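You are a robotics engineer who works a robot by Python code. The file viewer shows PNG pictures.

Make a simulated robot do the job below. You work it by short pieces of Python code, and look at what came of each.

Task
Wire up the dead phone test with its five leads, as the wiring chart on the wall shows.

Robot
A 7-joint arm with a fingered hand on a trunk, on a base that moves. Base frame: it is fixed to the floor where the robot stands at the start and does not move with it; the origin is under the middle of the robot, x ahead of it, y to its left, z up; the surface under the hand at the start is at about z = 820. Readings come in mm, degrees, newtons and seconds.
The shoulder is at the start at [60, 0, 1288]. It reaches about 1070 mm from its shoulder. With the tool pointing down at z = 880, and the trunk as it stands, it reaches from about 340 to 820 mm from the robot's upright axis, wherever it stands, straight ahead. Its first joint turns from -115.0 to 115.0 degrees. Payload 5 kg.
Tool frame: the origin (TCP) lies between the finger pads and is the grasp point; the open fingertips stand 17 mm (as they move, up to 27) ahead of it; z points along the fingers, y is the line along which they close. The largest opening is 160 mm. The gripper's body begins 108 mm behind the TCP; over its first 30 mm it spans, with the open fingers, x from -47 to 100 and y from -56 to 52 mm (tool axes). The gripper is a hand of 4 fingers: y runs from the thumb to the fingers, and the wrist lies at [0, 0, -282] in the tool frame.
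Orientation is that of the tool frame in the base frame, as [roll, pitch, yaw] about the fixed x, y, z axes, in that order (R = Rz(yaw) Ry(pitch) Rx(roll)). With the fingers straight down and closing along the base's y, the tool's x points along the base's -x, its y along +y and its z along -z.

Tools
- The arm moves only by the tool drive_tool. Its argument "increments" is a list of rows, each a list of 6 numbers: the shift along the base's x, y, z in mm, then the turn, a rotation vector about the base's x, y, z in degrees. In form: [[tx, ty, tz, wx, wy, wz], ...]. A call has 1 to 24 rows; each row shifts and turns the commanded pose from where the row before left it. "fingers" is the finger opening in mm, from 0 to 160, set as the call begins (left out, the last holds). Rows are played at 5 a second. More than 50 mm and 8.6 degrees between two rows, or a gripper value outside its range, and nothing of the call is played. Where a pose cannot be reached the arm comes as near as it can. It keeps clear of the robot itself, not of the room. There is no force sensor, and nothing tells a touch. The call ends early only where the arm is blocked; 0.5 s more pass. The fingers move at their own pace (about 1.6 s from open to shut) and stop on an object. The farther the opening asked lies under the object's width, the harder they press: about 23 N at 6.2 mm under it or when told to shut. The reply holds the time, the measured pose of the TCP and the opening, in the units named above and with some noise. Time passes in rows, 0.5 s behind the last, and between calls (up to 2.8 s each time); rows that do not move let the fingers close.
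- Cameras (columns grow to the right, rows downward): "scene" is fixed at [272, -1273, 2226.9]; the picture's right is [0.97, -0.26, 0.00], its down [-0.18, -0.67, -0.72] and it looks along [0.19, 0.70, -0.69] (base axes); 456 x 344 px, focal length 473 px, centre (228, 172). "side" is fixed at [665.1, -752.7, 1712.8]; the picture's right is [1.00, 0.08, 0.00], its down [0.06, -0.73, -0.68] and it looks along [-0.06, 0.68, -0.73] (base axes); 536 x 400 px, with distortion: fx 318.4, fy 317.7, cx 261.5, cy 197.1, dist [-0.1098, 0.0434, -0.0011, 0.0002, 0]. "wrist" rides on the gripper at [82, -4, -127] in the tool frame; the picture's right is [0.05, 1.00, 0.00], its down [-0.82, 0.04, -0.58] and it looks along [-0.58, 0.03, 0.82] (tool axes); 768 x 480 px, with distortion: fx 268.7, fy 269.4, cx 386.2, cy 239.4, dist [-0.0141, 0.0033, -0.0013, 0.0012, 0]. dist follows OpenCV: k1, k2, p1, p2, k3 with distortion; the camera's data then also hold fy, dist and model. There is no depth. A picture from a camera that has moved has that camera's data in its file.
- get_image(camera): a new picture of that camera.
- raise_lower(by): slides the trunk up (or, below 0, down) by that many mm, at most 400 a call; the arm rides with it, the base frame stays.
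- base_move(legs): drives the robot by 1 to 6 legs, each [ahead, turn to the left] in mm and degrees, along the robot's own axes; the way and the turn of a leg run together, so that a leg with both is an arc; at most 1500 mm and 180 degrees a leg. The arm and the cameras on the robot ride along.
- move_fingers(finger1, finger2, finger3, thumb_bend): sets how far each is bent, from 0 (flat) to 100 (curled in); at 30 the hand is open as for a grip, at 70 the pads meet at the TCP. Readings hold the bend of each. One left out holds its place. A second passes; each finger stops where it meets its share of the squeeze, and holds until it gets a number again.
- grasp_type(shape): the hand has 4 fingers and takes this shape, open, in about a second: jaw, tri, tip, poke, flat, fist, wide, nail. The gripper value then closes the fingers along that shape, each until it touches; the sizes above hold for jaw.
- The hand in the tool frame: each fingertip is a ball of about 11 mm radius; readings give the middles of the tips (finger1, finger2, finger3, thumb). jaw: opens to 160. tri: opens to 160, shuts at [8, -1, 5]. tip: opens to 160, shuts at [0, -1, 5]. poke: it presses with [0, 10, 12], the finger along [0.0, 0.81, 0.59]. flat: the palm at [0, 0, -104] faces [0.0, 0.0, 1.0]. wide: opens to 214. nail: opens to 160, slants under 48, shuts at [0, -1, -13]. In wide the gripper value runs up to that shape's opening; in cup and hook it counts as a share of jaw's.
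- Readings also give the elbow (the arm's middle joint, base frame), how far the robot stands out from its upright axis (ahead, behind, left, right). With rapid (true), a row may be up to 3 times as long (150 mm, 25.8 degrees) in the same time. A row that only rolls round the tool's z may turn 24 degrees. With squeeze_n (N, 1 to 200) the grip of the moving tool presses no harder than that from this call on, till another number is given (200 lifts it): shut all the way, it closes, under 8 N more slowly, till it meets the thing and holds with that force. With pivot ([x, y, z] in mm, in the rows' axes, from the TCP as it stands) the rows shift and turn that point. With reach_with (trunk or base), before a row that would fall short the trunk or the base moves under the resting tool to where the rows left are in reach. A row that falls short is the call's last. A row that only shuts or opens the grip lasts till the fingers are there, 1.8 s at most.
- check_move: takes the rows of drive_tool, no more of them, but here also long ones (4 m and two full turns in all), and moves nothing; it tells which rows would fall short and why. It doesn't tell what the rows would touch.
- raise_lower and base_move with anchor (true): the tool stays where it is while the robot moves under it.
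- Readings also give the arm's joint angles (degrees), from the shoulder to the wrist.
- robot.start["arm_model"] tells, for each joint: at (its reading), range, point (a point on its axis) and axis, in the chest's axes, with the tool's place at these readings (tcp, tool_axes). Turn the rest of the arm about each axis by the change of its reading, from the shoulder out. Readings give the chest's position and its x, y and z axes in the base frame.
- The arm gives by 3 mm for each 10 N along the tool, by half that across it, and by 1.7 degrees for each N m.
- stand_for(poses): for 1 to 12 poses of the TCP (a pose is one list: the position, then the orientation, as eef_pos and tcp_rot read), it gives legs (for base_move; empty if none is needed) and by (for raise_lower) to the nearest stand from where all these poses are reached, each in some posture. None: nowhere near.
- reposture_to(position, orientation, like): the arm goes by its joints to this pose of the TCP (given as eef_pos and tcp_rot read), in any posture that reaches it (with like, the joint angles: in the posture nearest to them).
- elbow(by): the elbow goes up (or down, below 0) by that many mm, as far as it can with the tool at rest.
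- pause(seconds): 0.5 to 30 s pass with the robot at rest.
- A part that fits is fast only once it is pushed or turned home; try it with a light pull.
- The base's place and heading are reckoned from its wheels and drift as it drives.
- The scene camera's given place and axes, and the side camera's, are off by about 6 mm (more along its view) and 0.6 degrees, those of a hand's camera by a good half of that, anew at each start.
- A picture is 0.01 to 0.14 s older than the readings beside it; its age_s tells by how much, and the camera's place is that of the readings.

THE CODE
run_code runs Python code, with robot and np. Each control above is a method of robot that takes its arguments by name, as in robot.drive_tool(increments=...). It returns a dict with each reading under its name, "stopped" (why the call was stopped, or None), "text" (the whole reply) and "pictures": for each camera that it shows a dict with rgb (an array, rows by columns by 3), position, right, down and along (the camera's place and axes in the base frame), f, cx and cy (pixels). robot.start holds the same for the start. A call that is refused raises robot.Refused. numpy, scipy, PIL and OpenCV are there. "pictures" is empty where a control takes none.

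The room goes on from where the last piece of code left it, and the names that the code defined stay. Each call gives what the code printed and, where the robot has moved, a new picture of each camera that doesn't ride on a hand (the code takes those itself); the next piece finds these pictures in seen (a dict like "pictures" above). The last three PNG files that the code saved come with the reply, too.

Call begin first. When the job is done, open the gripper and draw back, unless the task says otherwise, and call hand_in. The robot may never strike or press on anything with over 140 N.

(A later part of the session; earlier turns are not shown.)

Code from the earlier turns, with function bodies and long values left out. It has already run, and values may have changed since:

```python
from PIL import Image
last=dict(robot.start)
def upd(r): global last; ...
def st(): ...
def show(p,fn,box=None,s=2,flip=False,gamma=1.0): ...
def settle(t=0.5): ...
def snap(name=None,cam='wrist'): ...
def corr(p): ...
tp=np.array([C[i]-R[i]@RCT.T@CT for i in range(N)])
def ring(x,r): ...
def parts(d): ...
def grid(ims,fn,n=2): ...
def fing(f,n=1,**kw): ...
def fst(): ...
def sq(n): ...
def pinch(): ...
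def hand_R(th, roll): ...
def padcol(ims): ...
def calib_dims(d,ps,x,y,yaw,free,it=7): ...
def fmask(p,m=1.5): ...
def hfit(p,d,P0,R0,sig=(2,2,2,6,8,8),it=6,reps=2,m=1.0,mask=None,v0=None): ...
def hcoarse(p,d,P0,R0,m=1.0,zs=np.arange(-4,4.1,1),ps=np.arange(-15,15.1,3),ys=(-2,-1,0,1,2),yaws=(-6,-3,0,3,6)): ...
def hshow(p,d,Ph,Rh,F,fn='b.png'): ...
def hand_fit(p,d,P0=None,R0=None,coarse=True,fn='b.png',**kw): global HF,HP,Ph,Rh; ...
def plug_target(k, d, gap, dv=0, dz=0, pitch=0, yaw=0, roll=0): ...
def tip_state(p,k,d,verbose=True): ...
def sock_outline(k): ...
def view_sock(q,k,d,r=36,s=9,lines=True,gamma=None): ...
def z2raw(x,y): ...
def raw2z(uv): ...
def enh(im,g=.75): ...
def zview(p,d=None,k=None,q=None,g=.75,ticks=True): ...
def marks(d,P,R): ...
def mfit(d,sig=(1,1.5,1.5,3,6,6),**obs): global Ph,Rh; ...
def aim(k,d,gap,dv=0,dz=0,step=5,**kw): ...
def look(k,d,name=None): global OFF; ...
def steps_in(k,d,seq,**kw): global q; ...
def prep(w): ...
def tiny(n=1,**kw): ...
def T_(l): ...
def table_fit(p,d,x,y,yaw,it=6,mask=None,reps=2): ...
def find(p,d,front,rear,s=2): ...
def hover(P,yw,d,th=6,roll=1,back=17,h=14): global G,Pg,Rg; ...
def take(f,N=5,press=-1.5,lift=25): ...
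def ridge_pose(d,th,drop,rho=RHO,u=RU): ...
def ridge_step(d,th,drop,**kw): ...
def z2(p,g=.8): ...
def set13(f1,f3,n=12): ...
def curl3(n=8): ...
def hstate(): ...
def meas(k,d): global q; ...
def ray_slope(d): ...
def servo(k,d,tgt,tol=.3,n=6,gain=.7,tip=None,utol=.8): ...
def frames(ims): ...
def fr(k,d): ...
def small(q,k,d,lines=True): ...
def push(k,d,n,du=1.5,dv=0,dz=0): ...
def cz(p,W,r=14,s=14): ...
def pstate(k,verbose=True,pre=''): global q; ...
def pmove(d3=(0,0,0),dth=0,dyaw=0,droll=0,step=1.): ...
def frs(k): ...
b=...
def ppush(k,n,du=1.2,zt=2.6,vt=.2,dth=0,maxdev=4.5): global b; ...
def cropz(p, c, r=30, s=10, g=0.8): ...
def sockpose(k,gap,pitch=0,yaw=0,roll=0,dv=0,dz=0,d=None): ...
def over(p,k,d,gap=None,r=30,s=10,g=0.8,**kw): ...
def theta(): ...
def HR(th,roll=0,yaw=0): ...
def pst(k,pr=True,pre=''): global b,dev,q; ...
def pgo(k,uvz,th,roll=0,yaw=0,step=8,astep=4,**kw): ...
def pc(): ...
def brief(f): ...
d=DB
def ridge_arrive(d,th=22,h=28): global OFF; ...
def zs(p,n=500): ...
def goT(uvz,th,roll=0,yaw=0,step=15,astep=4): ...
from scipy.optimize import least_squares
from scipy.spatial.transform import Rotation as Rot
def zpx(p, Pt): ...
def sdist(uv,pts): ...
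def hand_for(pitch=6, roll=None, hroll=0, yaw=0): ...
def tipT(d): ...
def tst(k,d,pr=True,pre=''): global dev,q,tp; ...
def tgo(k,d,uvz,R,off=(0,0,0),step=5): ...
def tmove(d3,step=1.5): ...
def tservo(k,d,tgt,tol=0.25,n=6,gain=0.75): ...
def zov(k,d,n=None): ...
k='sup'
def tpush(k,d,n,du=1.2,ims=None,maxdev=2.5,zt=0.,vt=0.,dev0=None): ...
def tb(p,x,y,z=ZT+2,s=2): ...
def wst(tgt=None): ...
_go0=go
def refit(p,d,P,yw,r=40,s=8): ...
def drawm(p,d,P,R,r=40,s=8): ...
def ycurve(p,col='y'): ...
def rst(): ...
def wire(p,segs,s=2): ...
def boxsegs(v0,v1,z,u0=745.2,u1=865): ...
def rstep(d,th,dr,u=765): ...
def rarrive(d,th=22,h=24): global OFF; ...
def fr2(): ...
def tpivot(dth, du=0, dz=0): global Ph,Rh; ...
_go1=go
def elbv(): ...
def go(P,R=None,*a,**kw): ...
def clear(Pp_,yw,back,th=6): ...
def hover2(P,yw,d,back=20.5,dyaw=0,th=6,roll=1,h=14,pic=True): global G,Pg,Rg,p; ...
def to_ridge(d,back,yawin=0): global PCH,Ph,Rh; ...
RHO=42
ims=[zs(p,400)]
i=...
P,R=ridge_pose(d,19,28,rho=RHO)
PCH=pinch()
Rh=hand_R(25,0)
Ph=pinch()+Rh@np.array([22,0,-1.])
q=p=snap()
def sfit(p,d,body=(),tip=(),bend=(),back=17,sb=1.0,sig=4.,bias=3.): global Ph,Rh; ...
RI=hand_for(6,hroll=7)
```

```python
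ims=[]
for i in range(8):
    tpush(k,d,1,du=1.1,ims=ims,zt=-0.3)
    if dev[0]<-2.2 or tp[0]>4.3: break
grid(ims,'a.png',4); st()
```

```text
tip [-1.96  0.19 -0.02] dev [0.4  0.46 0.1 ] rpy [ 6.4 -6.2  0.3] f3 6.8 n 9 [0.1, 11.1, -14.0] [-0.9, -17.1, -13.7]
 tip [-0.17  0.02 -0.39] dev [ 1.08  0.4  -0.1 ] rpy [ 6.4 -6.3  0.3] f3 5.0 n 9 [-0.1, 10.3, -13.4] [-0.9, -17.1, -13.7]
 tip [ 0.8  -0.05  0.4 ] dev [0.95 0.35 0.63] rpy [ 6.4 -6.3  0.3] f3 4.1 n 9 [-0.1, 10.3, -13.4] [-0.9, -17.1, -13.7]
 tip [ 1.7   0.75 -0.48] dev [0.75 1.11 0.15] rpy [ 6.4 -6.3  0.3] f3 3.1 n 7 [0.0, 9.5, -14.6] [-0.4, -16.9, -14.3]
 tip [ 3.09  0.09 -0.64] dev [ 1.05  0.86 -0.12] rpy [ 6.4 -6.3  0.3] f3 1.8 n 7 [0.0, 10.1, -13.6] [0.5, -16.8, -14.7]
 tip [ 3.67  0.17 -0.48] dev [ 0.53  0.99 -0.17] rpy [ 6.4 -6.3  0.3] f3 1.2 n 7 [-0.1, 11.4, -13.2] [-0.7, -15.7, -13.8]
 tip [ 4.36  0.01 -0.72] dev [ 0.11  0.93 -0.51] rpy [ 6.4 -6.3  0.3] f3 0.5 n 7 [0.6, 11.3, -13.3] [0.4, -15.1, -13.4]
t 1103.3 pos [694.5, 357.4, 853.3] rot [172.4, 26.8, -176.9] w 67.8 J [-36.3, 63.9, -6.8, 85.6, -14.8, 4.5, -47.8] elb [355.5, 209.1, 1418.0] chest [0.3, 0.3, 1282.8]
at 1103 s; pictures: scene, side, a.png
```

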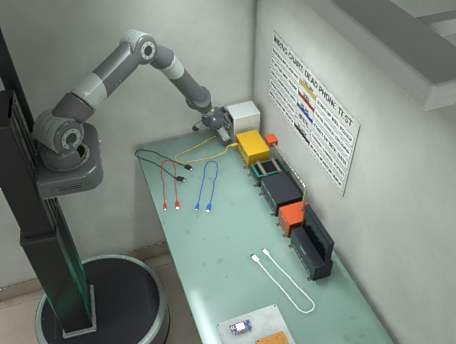

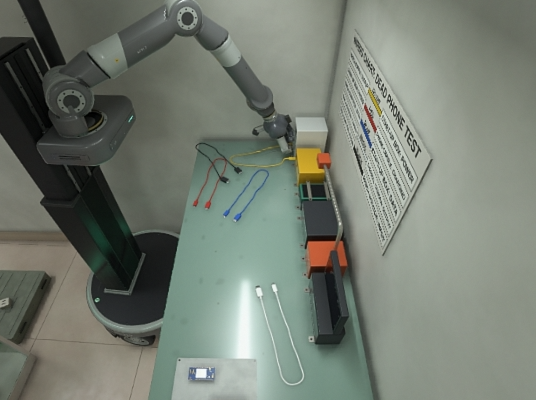

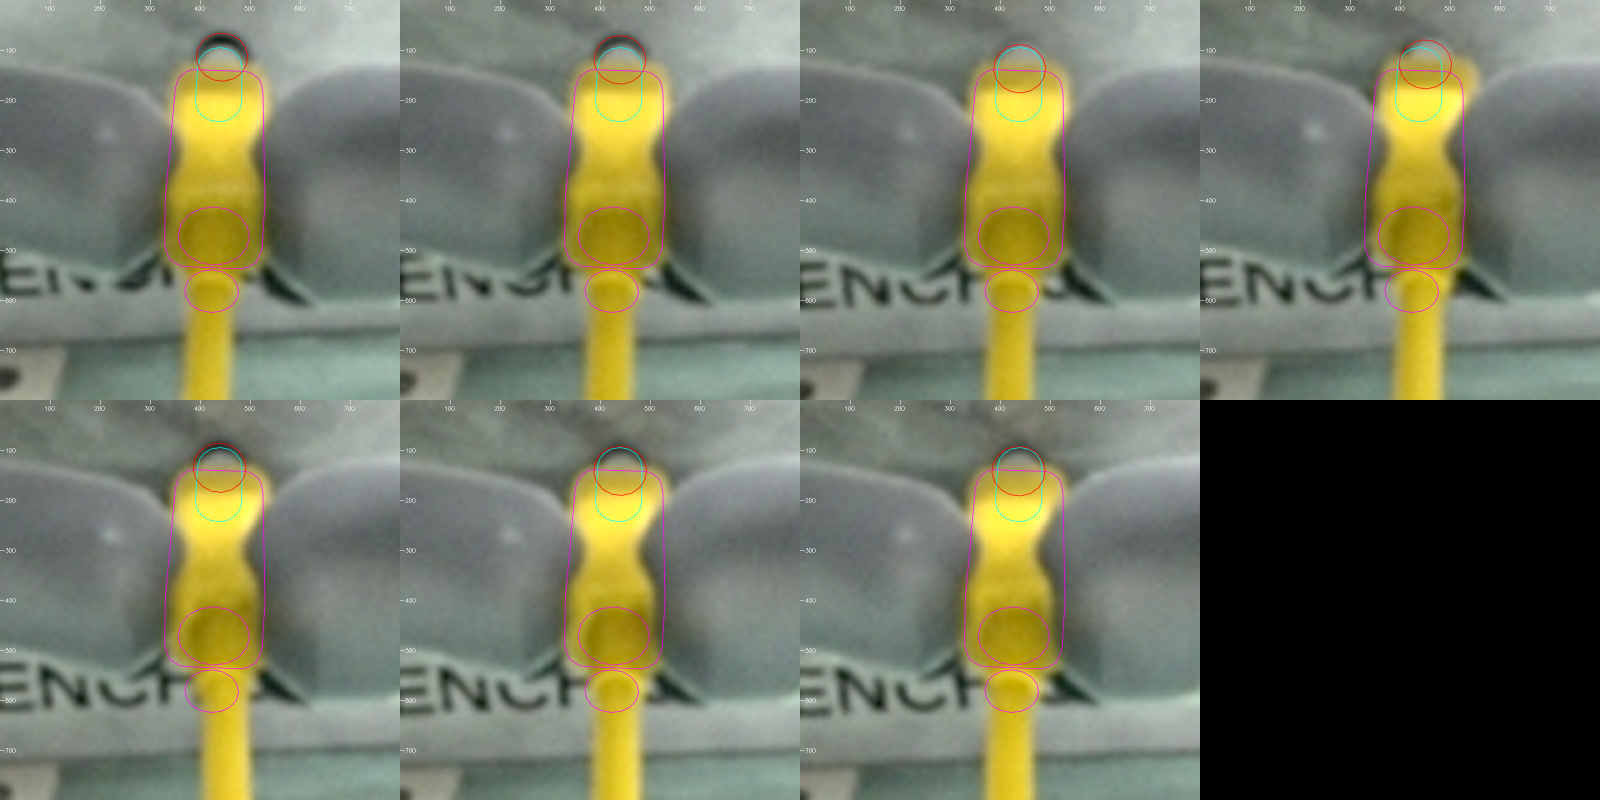

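```python
ims=[]
for i in range(3):
    tpivot(3.3,du=0,dz=0.6); tst(k,d); ims.append(fr2())
for i in range(5):
    tpush(k,d,1,du=1.0,ims=ims,zt=tp[2])
    if dev[0]<-1.8: break
grid(ims,'a.png',4); st()
```

```text
tip [ 5.41 -0.84 -1.01] dev [ 1.16  0.08 -1.4 ] rpy [ 6.3 -6.   0.2] f3 1.3 n 7 [-0.2, 11.0, -13.2] [0.3, -16.0, -13.6]
 tip [ 5.03 -0.85 -0.65] dev [ 0.78  0.08 -1.64] rpy [ 6.6 -6.   0.2] f3 3.9 n 9 [-0.2, 11.0, -13.2] [-0.1, -15.2, -13.5]
 tip [ 5.2  -0.87 -0.65] dev [ 0.96  0.05 -2.24] rpy [ 6.7 -5.9 -0. ] f3 5.8 n 9 [-0.2, 11.0, -13.2] [0.0, -17.2, -13.0]
 tip [ 5.61 -1.31 -0.67] dev [ 0.36 -0.78 -2.26] rpy [ 6.7 -6.  -0. ] f3 5.4 n 9 [-0.2, 11.0, -13.2] [-0.4, -16.8, -13.3]
 tip [ 5.94 -0.84 -0.51] dev [-0.3  -0.72 -2.1 ] rpy [ 6.7 -6.  -0.1] f3 5.1 n 9 [0.1, 10.1, -14.1] [0.0, -16.8, -12.8]
 tip [ 6.82 -0.78 -0.43] dev [-0.43 -1.06 -2.03] rpy [ 6.7 -6.  -0. ] f3 4.2 n 9 [-0.6, 10.1, -14.1] [-0.3, -17.2, -13.2]
 tip [ 7.79 -0.2  -0.57] dev [-0.46 -0.87 -2.17] rpy [ 6.7 -6.  -0.1] f3 3.3 n 8 [-0.2, 10.1, -13.8] [-0.3, -16.9, -13.4]
 tip [ 8.42  0.28 -0.67] dev [-0.83 -0.51 -2.26] rpy [ 6.7 -6.1 -0.1] f3 2.7 n 7 [0.0, 9.9, -14.0] [-0.2, -17.0, -12.3]
t 1113.6 pos [699.7, 358.1, 854.0] rot [171.4, 36.3, -177.7] w 69.3 J [-48.1, 66.4, -19.9, 90.7, -4.4, -11.1, -39.6] elb [317.4, 266.7, 1405.5] chest [0.4, 0.2, 1282.8]
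at 1114 s; pictures: scene, side, a.png
```

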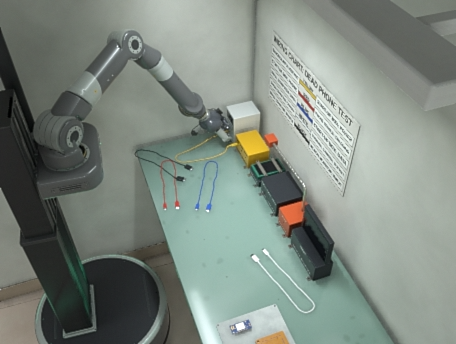

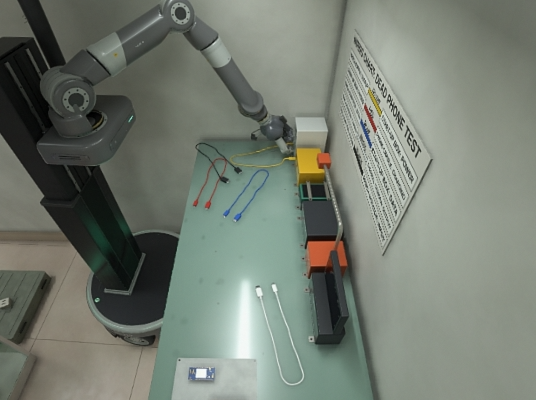

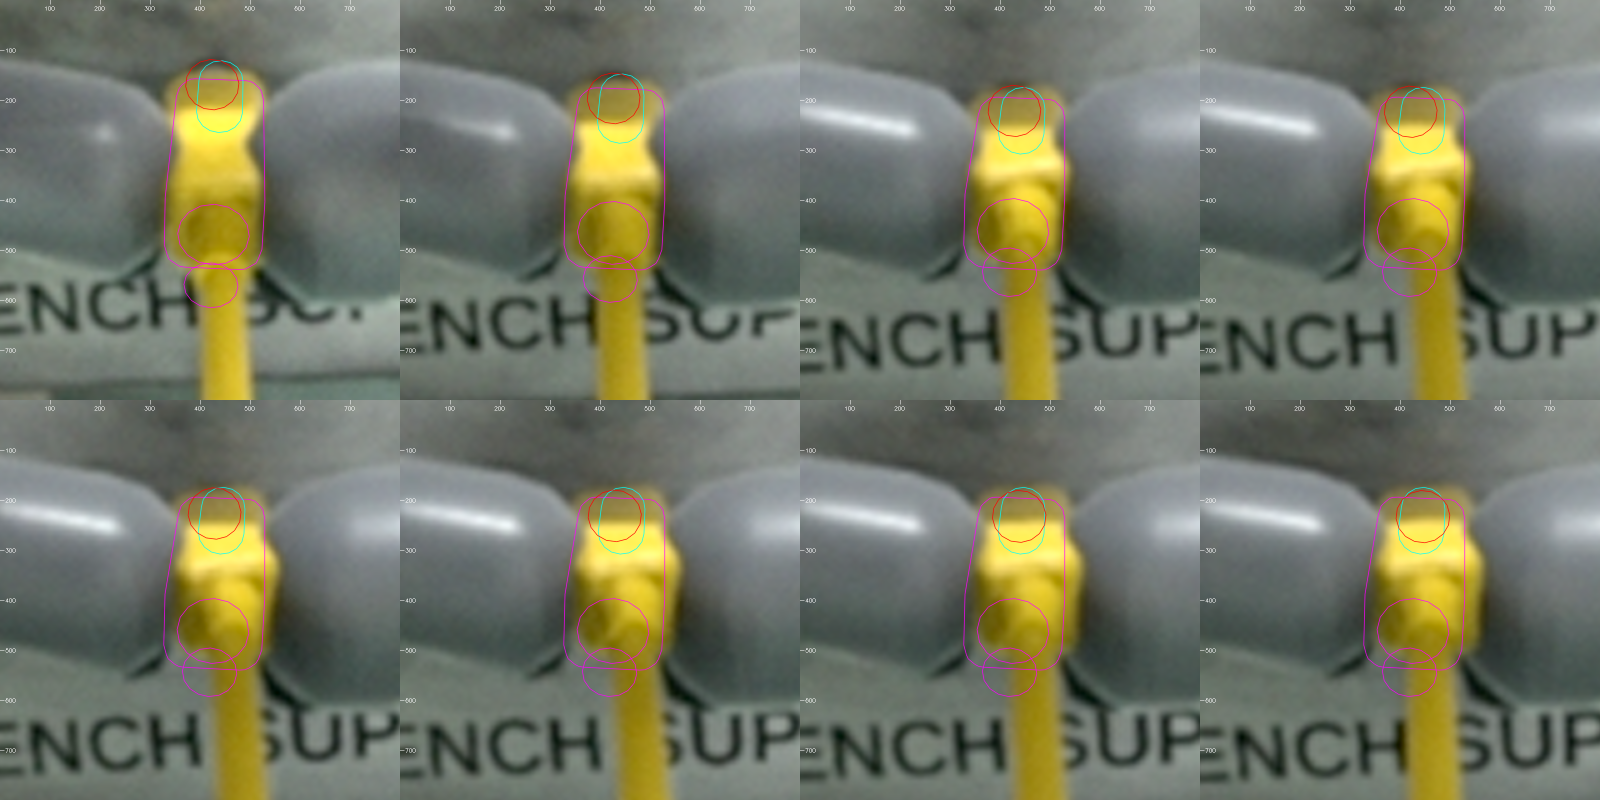

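```python
ims=[]
for du in (-1.5,-1.0,-0.8):
    tmove([du,0,0]); tst(k,d); ims.append(zs(q,400))
grid(ims,'a.png',4); Image.fromarray(zview(q)).save('z.png'); st()
```

```text
tip [ 8.43  0.03 -0.44] dev [ 0.68 -0.77 -2.03] rpy [ 6.7 -6.1 -0. ] f3 2.7 n 7 [-0.1, 11.1, -13.3] [0.2, -17.3, -12.8]
 tip [ 8.32  0.22 -0.12] dev [ 1.57 -0.57 -1.72] rpy [ 6.7 -6.  -0. ] f3 2.7 n 7 [-0.1, 11.1, -13.3] [0.2, -17.3, -12.8]
 tip [ 7.96  0.72 -0.13] dev [ 2.01 -0.07 -1.72] rpy [ 6.7 -6.1  0. ] f3 3.1 n 7 [-0.2, 11.9, -14.3] [0.2, -17.3, -12.8]
t 1116.9 pos [698.4, 359.7, 854.4] rot [171.5, 36.4, -177.5] w 69.0 J [-48.2, 66.2, -19.9, 91.0, -4.4, -11.3, -39.6] elb [314.8, 266.8, 1405.6] chest [0.5, -0.0, 1283.1]
at 1117 s; pictures: scene, side, a.png, z.png
```

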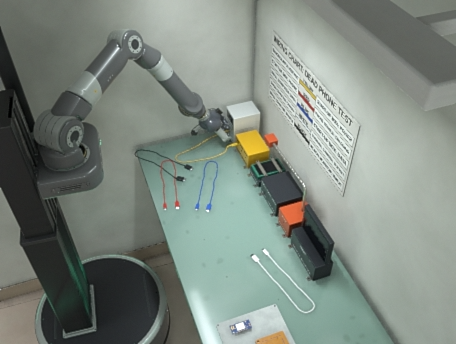

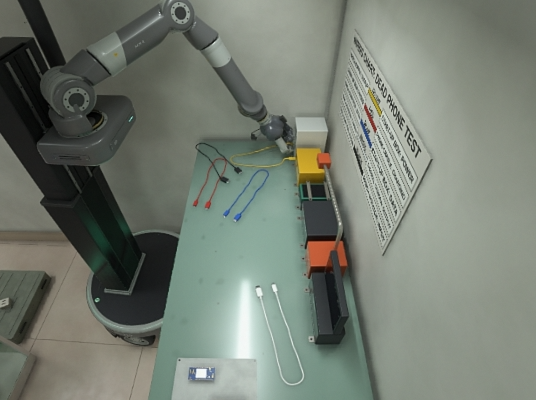

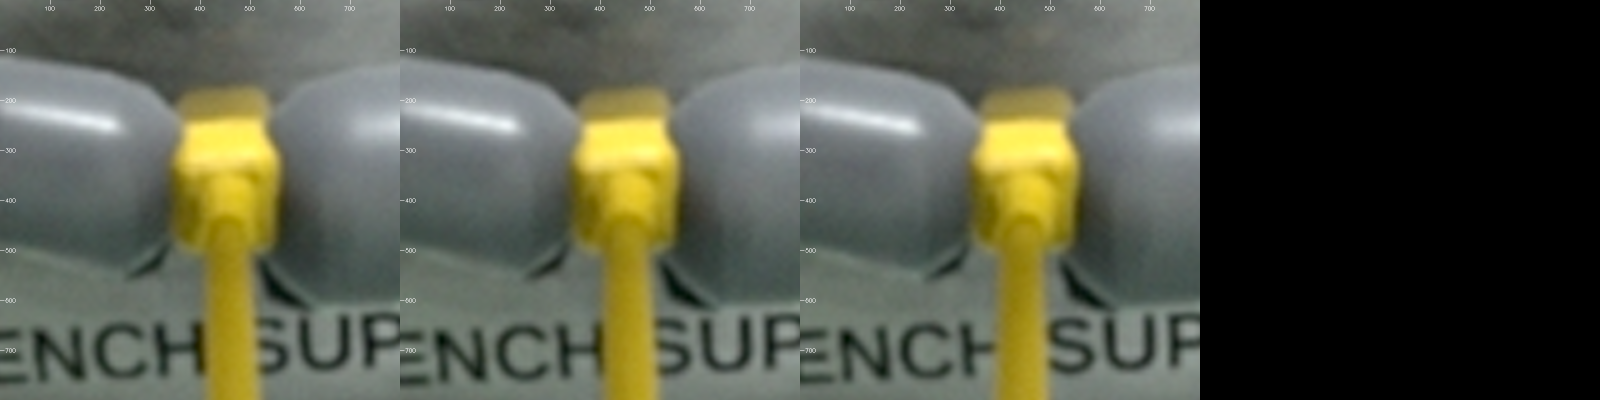

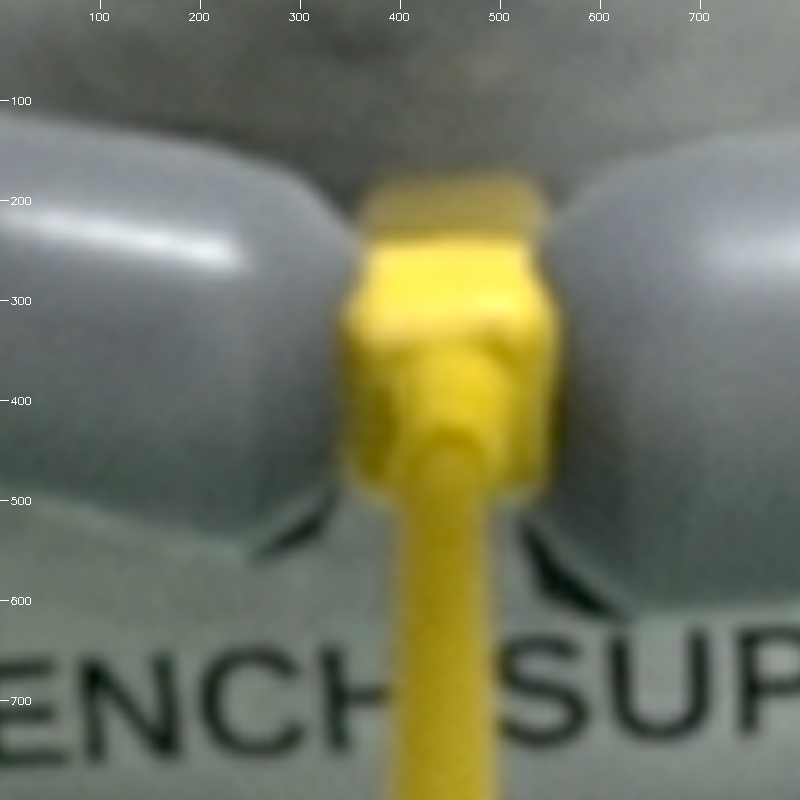

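```python
def release(k,th,roll=0,up=25):
    global PCH
    sq(200)
    upd(robot.move_fingers(finger2=62,thumb_bend=54)); fst()
    tmove([-7,0,3],step=8)
    upd(robot.move_fingers(finger2=62,thumb_bend=60)); fst()
    PCH=np.array([0,0,5.])
    pgo(k,[-42,0,up],th,roll=roll,step=8); settle()
FREE=np.array([0.8,0.5,0.3])
tmove([1.0,0,-1.0])
release(k,27,roll=6); pst(k); st()
grid([over(q,k,d,g_,r=32,s=7) for g_ in (None,0,2.5,5)],'a.png',4); show(q,'w.png',None,1.2,True)
```

```text
z [698.2, 360.8, 856.0] w 89.0 [46.0, 71.0, 100.0, 54.0] [[29.6, 59.0, 6.0], [-0.5, 16.2, -4.0], [-29.6, -25.7, -52.4], [0.1, -41.7, 1.8]]
  z [693.3, 359.1, 858.1] w 81.5 [46.0, 62.0, 100.0, 60.0] [[29.6, 59.0, 6.0], [-0.1, 26.9, 6.7], [-29.6, -25.7, -52.4], [0.6, -32.7, 4.1]]
 pinch [-41.04  -0.35  24.85] dev-free [ 0.96 -0.35 -0.15] n 17 [-0.1, 26.9, 6.7] [0.6, -32.7, 4.1]
t 1124.2 pos [673.3, 352.3, 895.9] rot [173.2, 27.0, -177.6] w 81.5 J [-39.7, 57.1, -9.4, 92.7, -14.1, 4.8, -46.3] elb [328.7, 217.6, 1459.7] chest [-0.6, -0.7, 1283.7]
at 1124 s; pictures: scene, side, a.png, w.png
```

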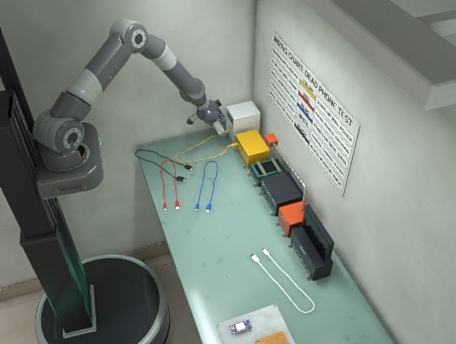

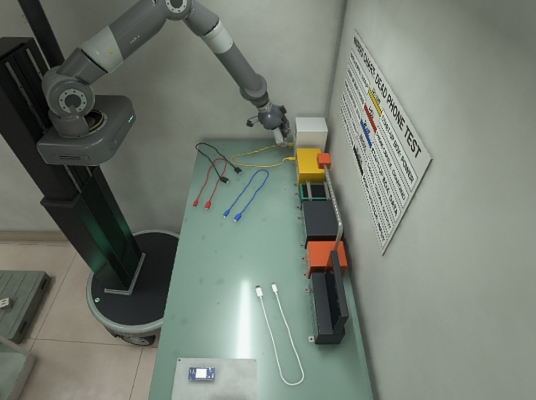

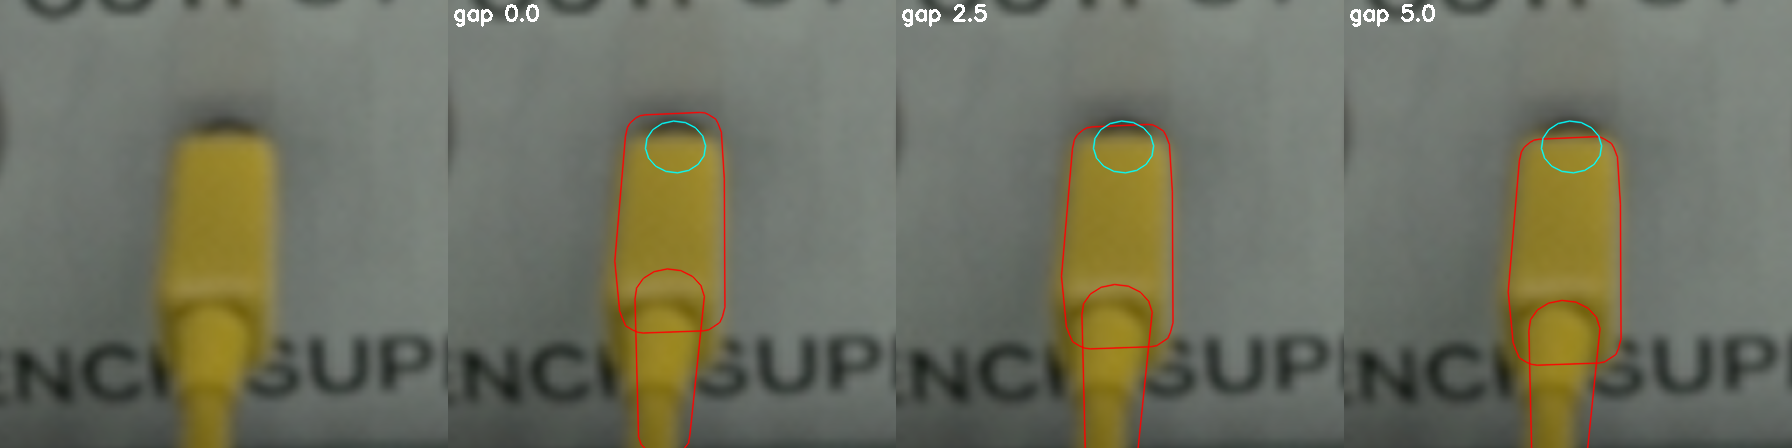

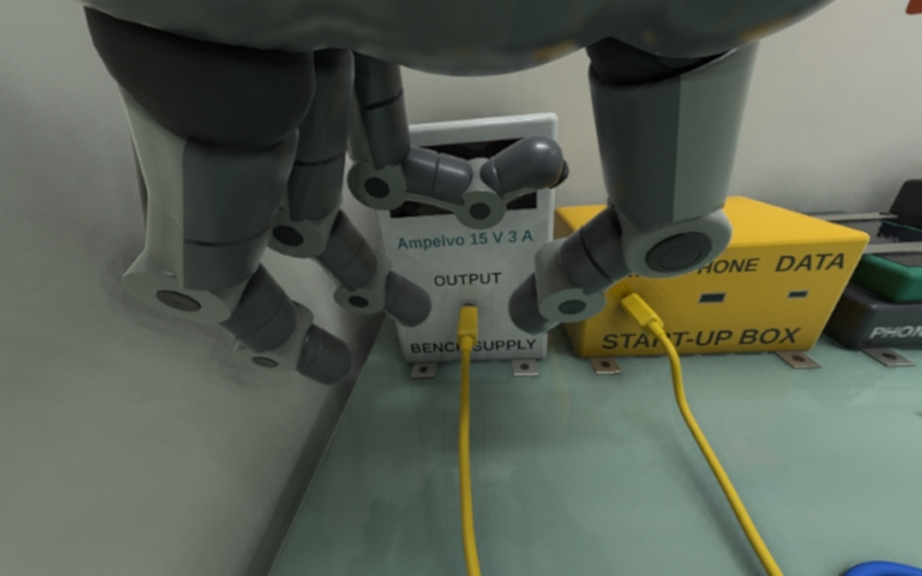

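```python
import inspect, types
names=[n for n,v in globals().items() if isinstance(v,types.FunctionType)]
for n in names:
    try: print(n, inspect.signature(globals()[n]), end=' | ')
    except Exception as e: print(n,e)
print()
pst(k)
p=corr(snap()); show(p,'w.png',None,2,True)
```

```text
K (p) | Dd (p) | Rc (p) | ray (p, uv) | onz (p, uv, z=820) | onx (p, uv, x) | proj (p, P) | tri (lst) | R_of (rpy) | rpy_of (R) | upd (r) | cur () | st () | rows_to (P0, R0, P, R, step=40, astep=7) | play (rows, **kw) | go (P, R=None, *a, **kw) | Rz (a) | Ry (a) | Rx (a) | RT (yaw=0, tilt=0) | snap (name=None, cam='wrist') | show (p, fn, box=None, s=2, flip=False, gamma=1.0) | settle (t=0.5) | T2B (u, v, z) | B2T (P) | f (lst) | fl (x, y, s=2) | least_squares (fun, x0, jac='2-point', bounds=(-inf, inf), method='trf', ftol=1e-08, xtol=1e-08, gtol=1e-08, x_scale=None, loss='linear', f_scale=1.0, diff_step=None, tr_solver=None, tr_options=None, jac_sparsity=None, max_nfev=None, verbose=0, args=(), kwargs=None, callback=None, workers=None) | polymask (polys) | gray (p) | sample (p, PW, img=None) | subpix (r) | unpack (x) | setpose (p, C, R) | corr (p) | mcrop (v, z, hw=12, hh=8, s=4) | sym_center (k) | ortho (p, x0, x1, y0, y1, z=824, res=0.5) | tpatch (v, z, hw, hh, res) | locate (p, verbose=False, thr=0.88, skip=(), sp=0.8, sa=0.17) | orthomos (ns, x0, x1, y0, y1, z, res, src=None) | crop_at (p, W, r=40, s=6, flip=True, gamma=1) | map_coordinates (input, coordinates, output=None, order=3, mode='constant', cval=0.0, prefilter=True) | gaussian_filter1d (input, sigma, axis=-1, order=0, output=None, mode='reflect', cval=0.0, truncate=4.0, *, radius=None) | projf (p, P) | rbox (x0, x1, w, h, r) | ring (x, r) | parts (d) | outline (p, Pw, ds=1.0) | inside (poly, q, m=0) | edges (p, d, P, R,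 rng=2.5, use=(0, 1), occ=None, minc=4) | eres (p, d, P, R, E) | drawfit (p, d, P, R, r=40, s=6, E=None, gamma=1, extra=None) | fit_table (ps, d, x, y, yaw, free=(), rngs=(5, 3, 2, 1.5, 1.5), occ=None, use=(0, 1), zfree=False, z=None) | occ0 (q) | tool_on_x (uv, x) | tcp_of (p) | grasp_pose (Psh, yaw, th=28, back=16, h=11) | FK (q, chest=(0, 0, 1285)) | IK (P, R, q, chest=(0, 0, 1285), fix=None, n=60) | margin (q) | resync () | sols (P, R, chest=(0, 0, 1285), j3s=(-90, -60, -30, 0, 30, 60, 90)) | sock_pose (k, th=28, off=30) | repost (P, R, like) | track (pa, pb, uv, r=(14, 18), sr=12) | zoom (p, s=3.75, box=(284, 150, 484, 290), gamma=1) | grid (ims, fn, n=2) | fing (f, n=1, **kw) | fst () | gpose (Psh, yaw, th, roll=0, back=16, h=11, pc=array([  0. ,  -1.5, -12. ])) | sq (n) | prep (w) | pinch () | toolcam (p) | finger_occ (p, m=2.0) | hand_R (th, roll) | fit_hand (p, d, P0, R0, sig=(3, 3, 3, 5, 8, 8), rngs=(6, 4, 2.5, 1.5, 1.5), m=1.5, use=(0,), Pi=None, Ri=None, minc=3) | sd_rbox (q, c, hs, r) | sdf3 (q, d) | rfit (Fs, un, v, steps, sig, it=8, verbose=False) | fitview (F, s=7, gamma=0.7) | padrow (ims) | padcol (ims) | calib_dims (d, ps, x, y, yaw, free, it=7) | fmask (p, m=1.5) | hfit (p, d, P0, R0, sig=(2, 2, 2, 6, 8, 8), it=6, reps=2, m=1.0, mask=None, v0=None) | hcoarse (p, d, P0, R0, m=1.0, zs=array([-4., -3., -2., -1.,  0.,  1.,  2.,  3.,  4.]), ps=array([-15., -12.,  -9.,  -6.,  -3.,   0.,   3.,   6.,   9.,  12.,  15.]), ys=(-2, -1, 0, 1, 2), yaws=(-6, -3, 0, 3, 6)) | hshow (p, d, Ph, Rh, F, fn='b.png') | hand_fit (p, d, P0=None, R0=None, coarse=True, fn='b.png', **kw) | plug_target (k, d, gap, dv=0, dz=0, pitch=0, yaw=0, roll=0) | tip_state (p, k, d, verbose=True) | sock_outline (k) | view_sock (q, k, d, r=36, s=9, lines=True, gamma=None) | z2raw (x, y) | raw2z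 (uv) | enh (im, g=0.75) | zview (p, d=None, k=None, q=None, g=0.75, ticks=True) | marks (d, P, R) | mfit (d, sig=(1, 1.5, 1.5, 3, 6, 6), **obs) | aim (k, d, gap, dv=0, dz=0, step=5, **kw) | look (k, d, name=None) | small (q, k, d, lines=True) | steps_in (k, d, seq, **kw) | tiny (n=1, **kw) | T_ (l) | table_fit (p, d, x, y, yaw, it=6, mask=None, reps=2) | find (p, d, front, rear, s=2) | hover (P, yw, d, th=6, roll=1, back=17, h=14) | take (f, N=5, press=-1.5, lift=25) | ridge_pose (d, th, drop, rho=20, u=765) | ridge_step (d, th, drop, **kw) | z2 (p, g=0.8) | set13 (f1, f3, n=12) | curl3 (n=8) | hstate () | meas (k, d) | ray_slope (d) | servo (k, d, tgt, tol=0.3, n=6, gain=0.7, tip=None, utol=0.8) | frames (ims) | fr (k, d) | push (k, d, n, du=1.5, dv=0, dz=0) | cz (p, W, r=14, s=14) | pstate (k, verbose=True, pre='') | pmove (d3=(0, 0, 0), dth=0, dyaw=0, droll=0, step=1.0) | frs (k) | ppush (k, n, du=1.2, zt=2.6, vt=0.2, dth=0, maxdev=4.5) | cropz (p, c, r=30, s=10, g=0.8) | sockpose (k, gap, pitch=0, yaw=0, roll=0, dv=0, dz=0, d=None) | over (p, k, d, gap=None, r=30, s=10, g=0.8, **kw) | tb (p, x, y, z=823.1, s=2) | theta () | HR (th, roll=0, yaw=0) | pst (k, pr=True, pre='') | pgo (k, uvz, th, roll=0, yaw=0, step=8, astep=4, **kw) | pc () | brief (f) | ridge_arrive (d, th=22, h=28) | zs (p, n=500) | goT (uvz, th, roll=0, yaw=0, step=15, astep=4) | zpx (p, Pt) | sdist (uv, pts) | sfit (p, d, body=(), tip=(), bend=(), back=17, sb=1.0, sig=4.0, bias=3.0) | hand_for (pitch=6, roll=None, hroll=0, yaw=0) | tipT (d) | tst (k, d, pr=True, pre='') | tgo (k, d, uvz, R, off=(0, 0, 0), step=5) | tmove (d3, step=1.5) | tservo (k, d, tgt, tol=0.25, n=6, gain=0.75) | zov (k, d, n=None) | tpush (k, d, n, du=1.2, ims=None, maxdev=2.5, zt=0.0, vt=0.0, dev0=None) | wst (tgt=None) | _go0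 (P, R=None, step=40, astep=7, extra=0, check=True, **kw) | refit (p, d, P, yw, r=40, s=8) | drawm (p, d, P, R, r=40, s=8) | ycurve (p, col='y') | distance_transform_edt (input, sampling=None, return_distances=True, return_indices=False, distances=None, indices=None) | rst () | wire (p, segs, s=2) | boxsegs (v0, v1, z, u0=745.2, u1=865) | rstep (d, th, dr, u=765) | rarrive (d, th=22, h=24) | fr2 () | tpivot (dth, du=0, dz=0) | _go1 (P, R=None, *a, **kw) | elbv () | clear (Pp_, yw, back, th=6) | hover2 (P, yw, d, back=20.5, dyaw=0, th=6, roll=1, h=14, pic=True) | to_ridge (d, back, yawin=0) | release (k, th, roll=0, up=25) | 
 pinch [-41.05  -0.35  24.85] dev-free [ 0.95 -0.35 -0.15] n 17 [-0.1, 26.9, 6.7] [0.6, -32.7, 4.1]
at 1124 s; pictures: w.png
```

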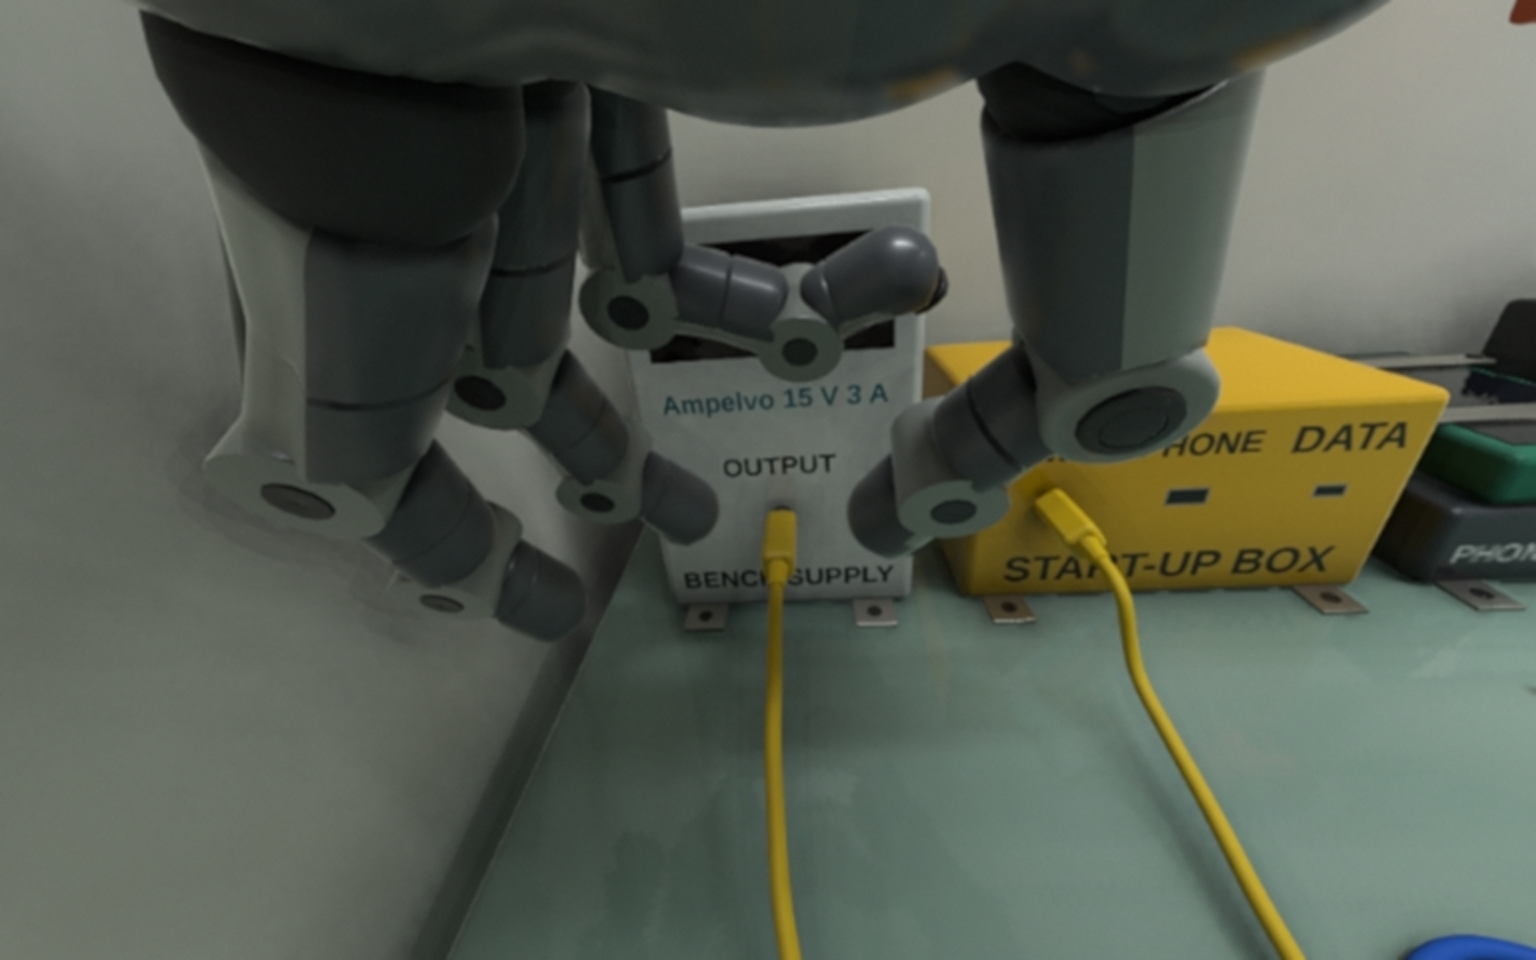

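```python
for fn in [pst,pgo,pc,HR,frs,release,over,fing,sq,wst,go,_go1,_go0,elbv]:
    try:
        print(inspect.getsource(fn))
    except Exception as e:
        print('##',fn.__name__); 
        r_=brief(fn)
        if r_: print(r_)
```

```text
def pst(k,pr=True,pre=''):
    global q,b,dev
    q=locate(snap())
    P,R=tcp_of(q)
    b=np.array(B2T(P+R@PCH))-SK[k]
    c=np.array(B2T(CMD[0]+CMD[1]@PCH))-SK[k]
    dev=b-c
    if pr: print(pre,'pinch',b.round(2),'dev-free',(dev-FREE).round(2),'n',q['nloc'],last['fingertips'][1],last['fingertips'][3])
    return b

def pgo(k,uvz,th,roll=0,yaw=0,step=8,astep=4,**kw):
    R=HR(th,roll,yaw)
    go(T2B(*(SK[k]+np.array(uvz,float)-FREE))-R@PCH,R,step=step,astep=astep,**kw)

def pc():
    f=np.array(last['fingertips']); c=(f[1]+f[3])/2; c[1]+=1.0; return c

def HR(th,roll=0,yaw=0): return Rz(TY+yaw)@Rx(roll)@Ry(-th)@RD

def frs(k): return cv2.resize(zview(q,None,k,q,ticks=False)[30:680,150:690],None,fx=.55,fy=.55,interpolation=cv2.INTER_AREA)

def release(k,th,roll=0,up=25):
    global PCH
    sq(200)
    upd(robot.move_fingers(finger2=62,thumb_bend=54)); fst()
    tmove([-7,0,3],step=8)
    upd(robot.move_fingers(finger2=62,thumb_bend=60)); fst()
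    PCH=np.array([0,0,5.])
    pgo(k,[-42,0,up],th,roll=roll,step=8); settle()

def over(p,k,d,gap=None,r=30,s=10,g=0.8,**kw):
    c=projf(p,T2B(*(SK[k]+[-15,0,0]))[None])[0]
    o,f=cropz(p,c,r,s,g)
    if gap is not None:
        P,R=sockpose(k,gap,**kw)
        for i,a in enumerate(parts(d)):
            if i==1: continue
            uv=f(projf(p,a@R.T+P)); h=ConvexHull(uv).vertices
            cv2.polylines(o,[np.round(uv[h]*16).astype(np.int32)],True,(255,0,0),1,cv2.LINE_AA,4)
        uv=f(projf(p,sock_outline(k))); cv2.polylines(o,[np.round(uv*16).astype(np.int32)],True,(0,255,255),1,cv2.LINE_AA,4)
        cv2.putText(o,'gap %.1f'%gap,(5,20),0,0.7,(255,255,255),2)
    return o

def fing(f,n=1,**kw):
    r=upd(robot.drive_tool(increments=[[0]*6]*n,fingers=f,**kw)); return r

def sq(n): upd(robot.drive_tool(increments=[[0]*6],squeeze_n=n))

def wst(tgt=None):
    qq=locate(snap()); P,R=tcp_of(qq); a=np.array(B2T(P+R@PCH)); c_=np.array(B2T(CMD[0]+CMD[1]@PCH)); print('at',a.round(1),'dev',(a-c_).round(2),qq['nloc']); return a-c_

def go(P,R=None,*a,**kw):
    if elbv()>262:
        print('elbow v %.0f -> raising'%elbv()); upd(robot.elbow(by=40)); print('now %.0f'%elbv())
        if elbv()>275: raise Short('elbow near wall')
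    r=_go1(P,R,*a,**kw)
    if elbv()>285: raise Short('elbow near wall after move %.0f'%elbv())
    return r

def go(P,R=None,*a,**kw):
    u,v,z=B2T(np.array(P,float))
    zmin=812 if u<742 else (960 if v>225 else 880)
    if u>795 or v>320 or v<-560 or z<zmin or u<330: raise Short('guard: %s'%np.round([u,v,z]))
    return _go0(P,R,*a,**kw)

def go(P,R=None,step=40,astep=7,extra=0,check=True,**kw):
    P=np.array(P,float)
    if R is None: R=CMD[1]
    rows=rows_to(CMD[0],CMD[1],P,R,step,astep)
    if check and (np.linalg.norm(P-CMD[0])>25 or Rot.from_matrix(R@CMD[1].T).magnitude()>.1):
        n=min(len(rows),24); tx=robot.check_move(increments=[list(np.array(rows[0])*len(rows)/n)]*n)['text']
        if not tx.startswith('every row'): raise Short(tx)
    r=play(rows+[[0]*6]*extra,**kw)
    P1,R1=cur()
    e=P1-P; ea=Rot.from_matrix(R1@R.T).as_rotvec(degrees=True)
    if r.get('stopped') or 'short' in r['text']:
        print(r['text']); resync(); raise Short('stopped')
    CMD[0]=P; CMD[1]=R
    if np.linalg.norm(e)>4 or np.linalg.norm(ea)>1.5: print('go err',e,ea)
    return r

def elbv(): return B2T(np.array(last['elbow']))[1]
at 1124 s; pictures: none, as the robot has not moved
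```

```python
fst()
pgo(k,[-41,0,10],28,roll=6,step=8); settle(); pst(k)
pgo(k,[-40.5,0,-1.5],28,roll=6,step=4); settle(); pst(k)
upd(robot.move_fingers(finger2=66,thumb_bend=66)); fst(); pst(k)
Image.fromarray(zview(q,None,k,q)).save('a.png'); show(q,'w.png',None,1.5,True); st()
```

```text
z [673.3, 352.3, 895.9] w 81.5 [46.0, 62.0, 100.0, 60.0] [[29.6, 59.0, 6.0], [-0.1, 26.9, 6.7], [-29.6, -25.7, -52.4], [0.6, -32.7, 4.1]]
go err [ 3.63 -0.15 -1.95] [ 0.19 -0.06  0.18]
 pinch [-39.48   0.12   9.86] dev-free [ 1.52  0.12 -0.14] n 11 [-0.1, 26.9, 6.7] [0.6, -32.7, 4.1]
 pinch [-39.83  -1.29  -2.23] dev-free [ 0.67 -1.29 -0.73] n 9 [-0.1, 26.9, 6.7] [0.6, -32.7, 4.1]
  z [675.9, 350.8, 867.3] w 70.0 [46.0, 66.0, 100.0, 66.0] [[29.6, 59.0, 6.0], [0.2, 19.6, 7.5], [-29.6, -25.7, -52.4], [0.8, -20.6, 4.2]]
 pinch [-39.69  -1.21  -2.27] dev-free [ 0.81 -1.21 -0.77] n 9 [0.2, 19.6, 7.5] [0.8, -20.6, 4.2]
t 1127.7 pos [675.9, 350.8, 867.3] rot [173.0, 28.0, -178.0] w 70.0 J [-41.1, 60.6, -11.2, 91.6, -12.5, 1.3, -44.0] elb [334.3, 228.4, 1439.0] chest [0.1, -0.0, 1282.2]
at 1128 s; pictures: scene, side, a.png, w.png
```

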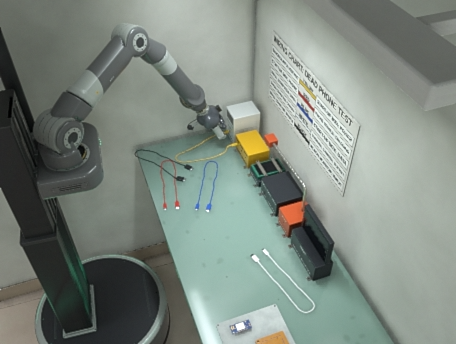

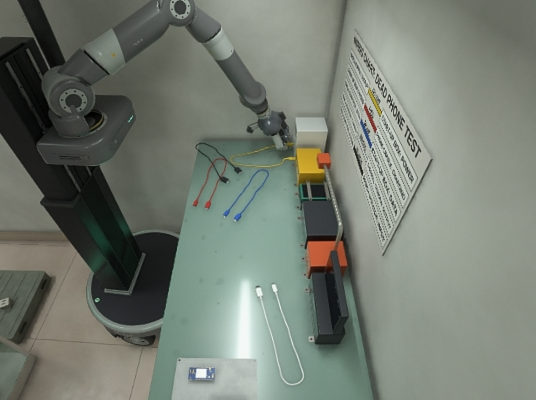

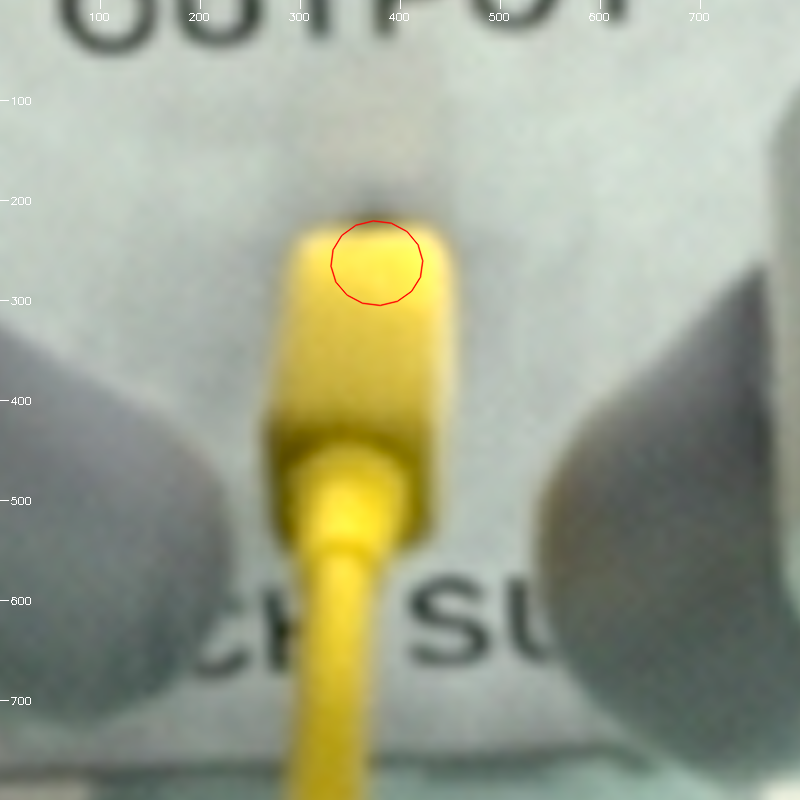

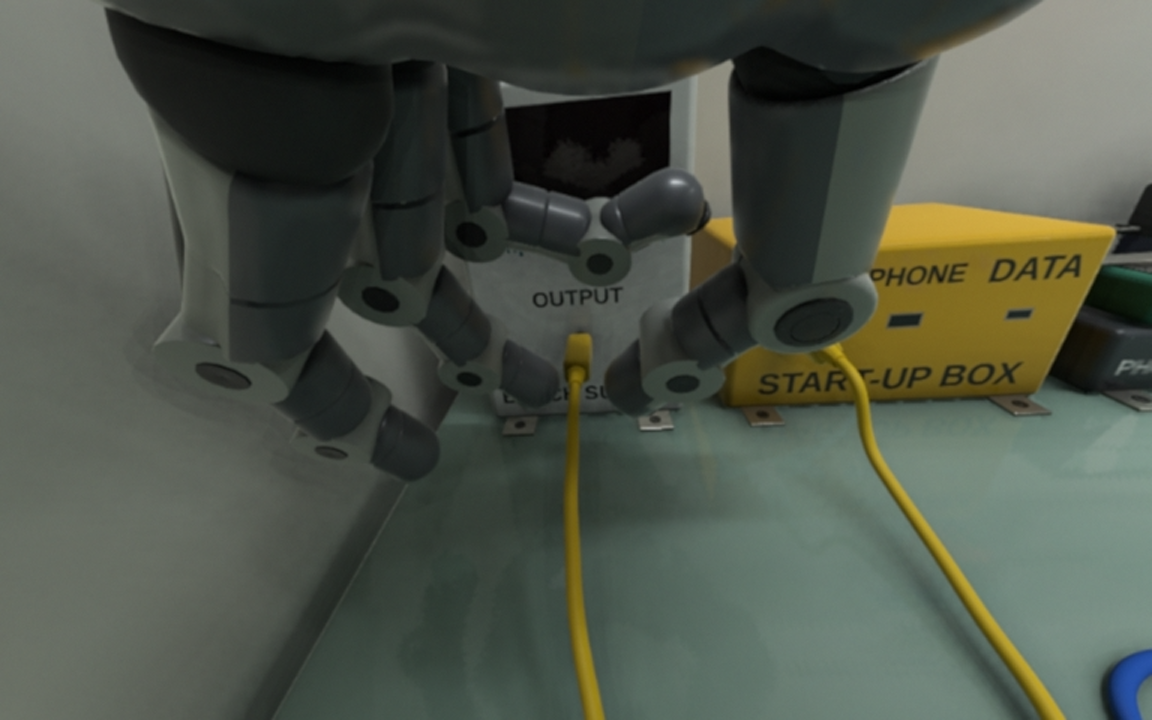

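```python
ims=[]
tmove([0,1.8,0]); pst(k); ims.append(frs(k))
upd(robot.move_fingers(finger2=68,thumb_bend=68)); fst(); pst(k); ims.append(frs(k))
upd(robot.move_fingers(finger2=71,thumb_bend=71)); fst(); pst(k); ims.append(frs(k))
Image.fromarray(np.hstack(ims)).save('a.png')
```

```text
pinch [-39.97   1.06  -1.12] dev-free [ 0.53 -0.74  0.38] n 11 [0.2, 19.6, 7.5] [0.8, -20.6, 4.2]
  z [674.2, 352.9, 868.8] w 66.6 [46.0, 68.0, 100.0, 67.0] [[29.6, 59.0, 6.0], [0.6, 14.6, 7.2], [-29.6, -25.7, -52.4], [-0.3, -17.2, 4.6]]
 pinch [-40.03   0.98  -1.22] dev-free [ 0.47 -0.82  0.28] n 10 [0.6, 14.6, 7.2] [-0.3, -17.2, 4.6]
  z [674.8, 353.3, 869.9] w 60.5 [46.0, 68.0, 100.0, 70.0] [[29.6, 59.0, 6.0], [0.2, 13.5, 7.3], [-29.6, -25.7, -52.4], [0.0, -9.9, 4.4]]
 pinch [-40.63   0.3   -1.19] dev-free [-0.13 -1.5   0.31] n 10 [0.2, 13.5, 7.3] [0.0, -9.9, 4.4]
at 1131 s; pictures: scene, side, a.png
```

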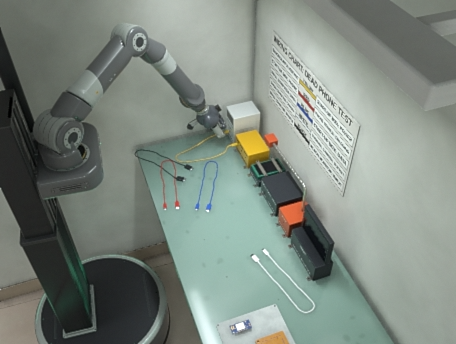

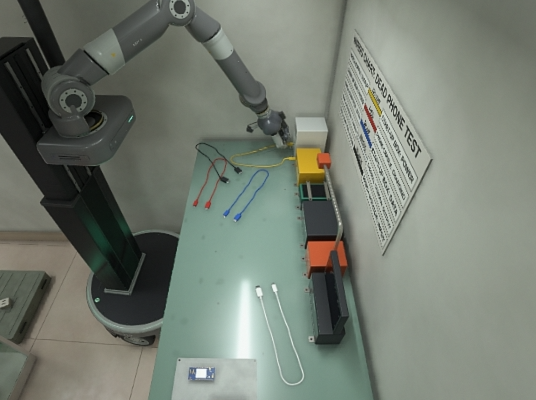

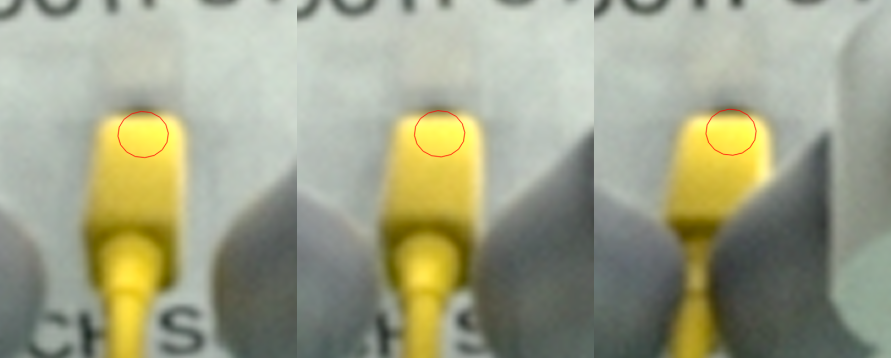

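```python
PCH=pc(); print(PCH); pst(k)
ims=[]
tmove([0,-1.8,0]); pst(k); ims.append(over(q,k,d,4.4,r=20,s=10))
for i in range(3):
    tmove([1.3,np.clip(-0.5*b[1],-.4,.4),0]); pst(k); ims.append(over(q,k,d,4.4,r=20,s=10))
Image.fromarray(np.hstack(ims)).save('a.png'); fst()
```

```text
[0.1  2.8  5.85]
 pinch [-40.32   3.17  -1.68] dev-free [-0.14 -1.5   0.32] n 10 [0.2, 13.5, 7.3] [0.0, -9.9, 4.4]
 pinch [-40.06   1.87  -1.78] dev-free [ 0.13 -1.    0.22] n 10 [-0.4, 12.8, 6.9] [-0.4, -11.4, 4.0]
 pinch [-39.9    1.62  -1.93] dev-free [-1.01 -0.84  0.07] n 10 [-0.4, 14.4, 7.0] [-0.4, -11.4, 4.0]
 pinch [-39.8    1.95  -2.28] dev-free [-2.22 -0.12 -0.28] n 10 [0.7, 13.6, 5.1] [-0.4, -11.4, 4.0]
 pinch [-39.45   1.61  -3.03] dev-free [-3.16 -0.06 -1.03] n 10 [0.7, 13.6, 5.1] [-0.3, -10.1, 4.3]
  z [673.9, 351.7, 868.8] w 60.6 [46.0, 69.0, 100.0, 70.0] [[29.6, 59.0, 6.0], [0.7, 13.6, 5.1], [-29.6, -25.7, -52.4], [-0.3, -10.1, 4.3]]
at 1135 s; pictures: scene, side, a.png
```

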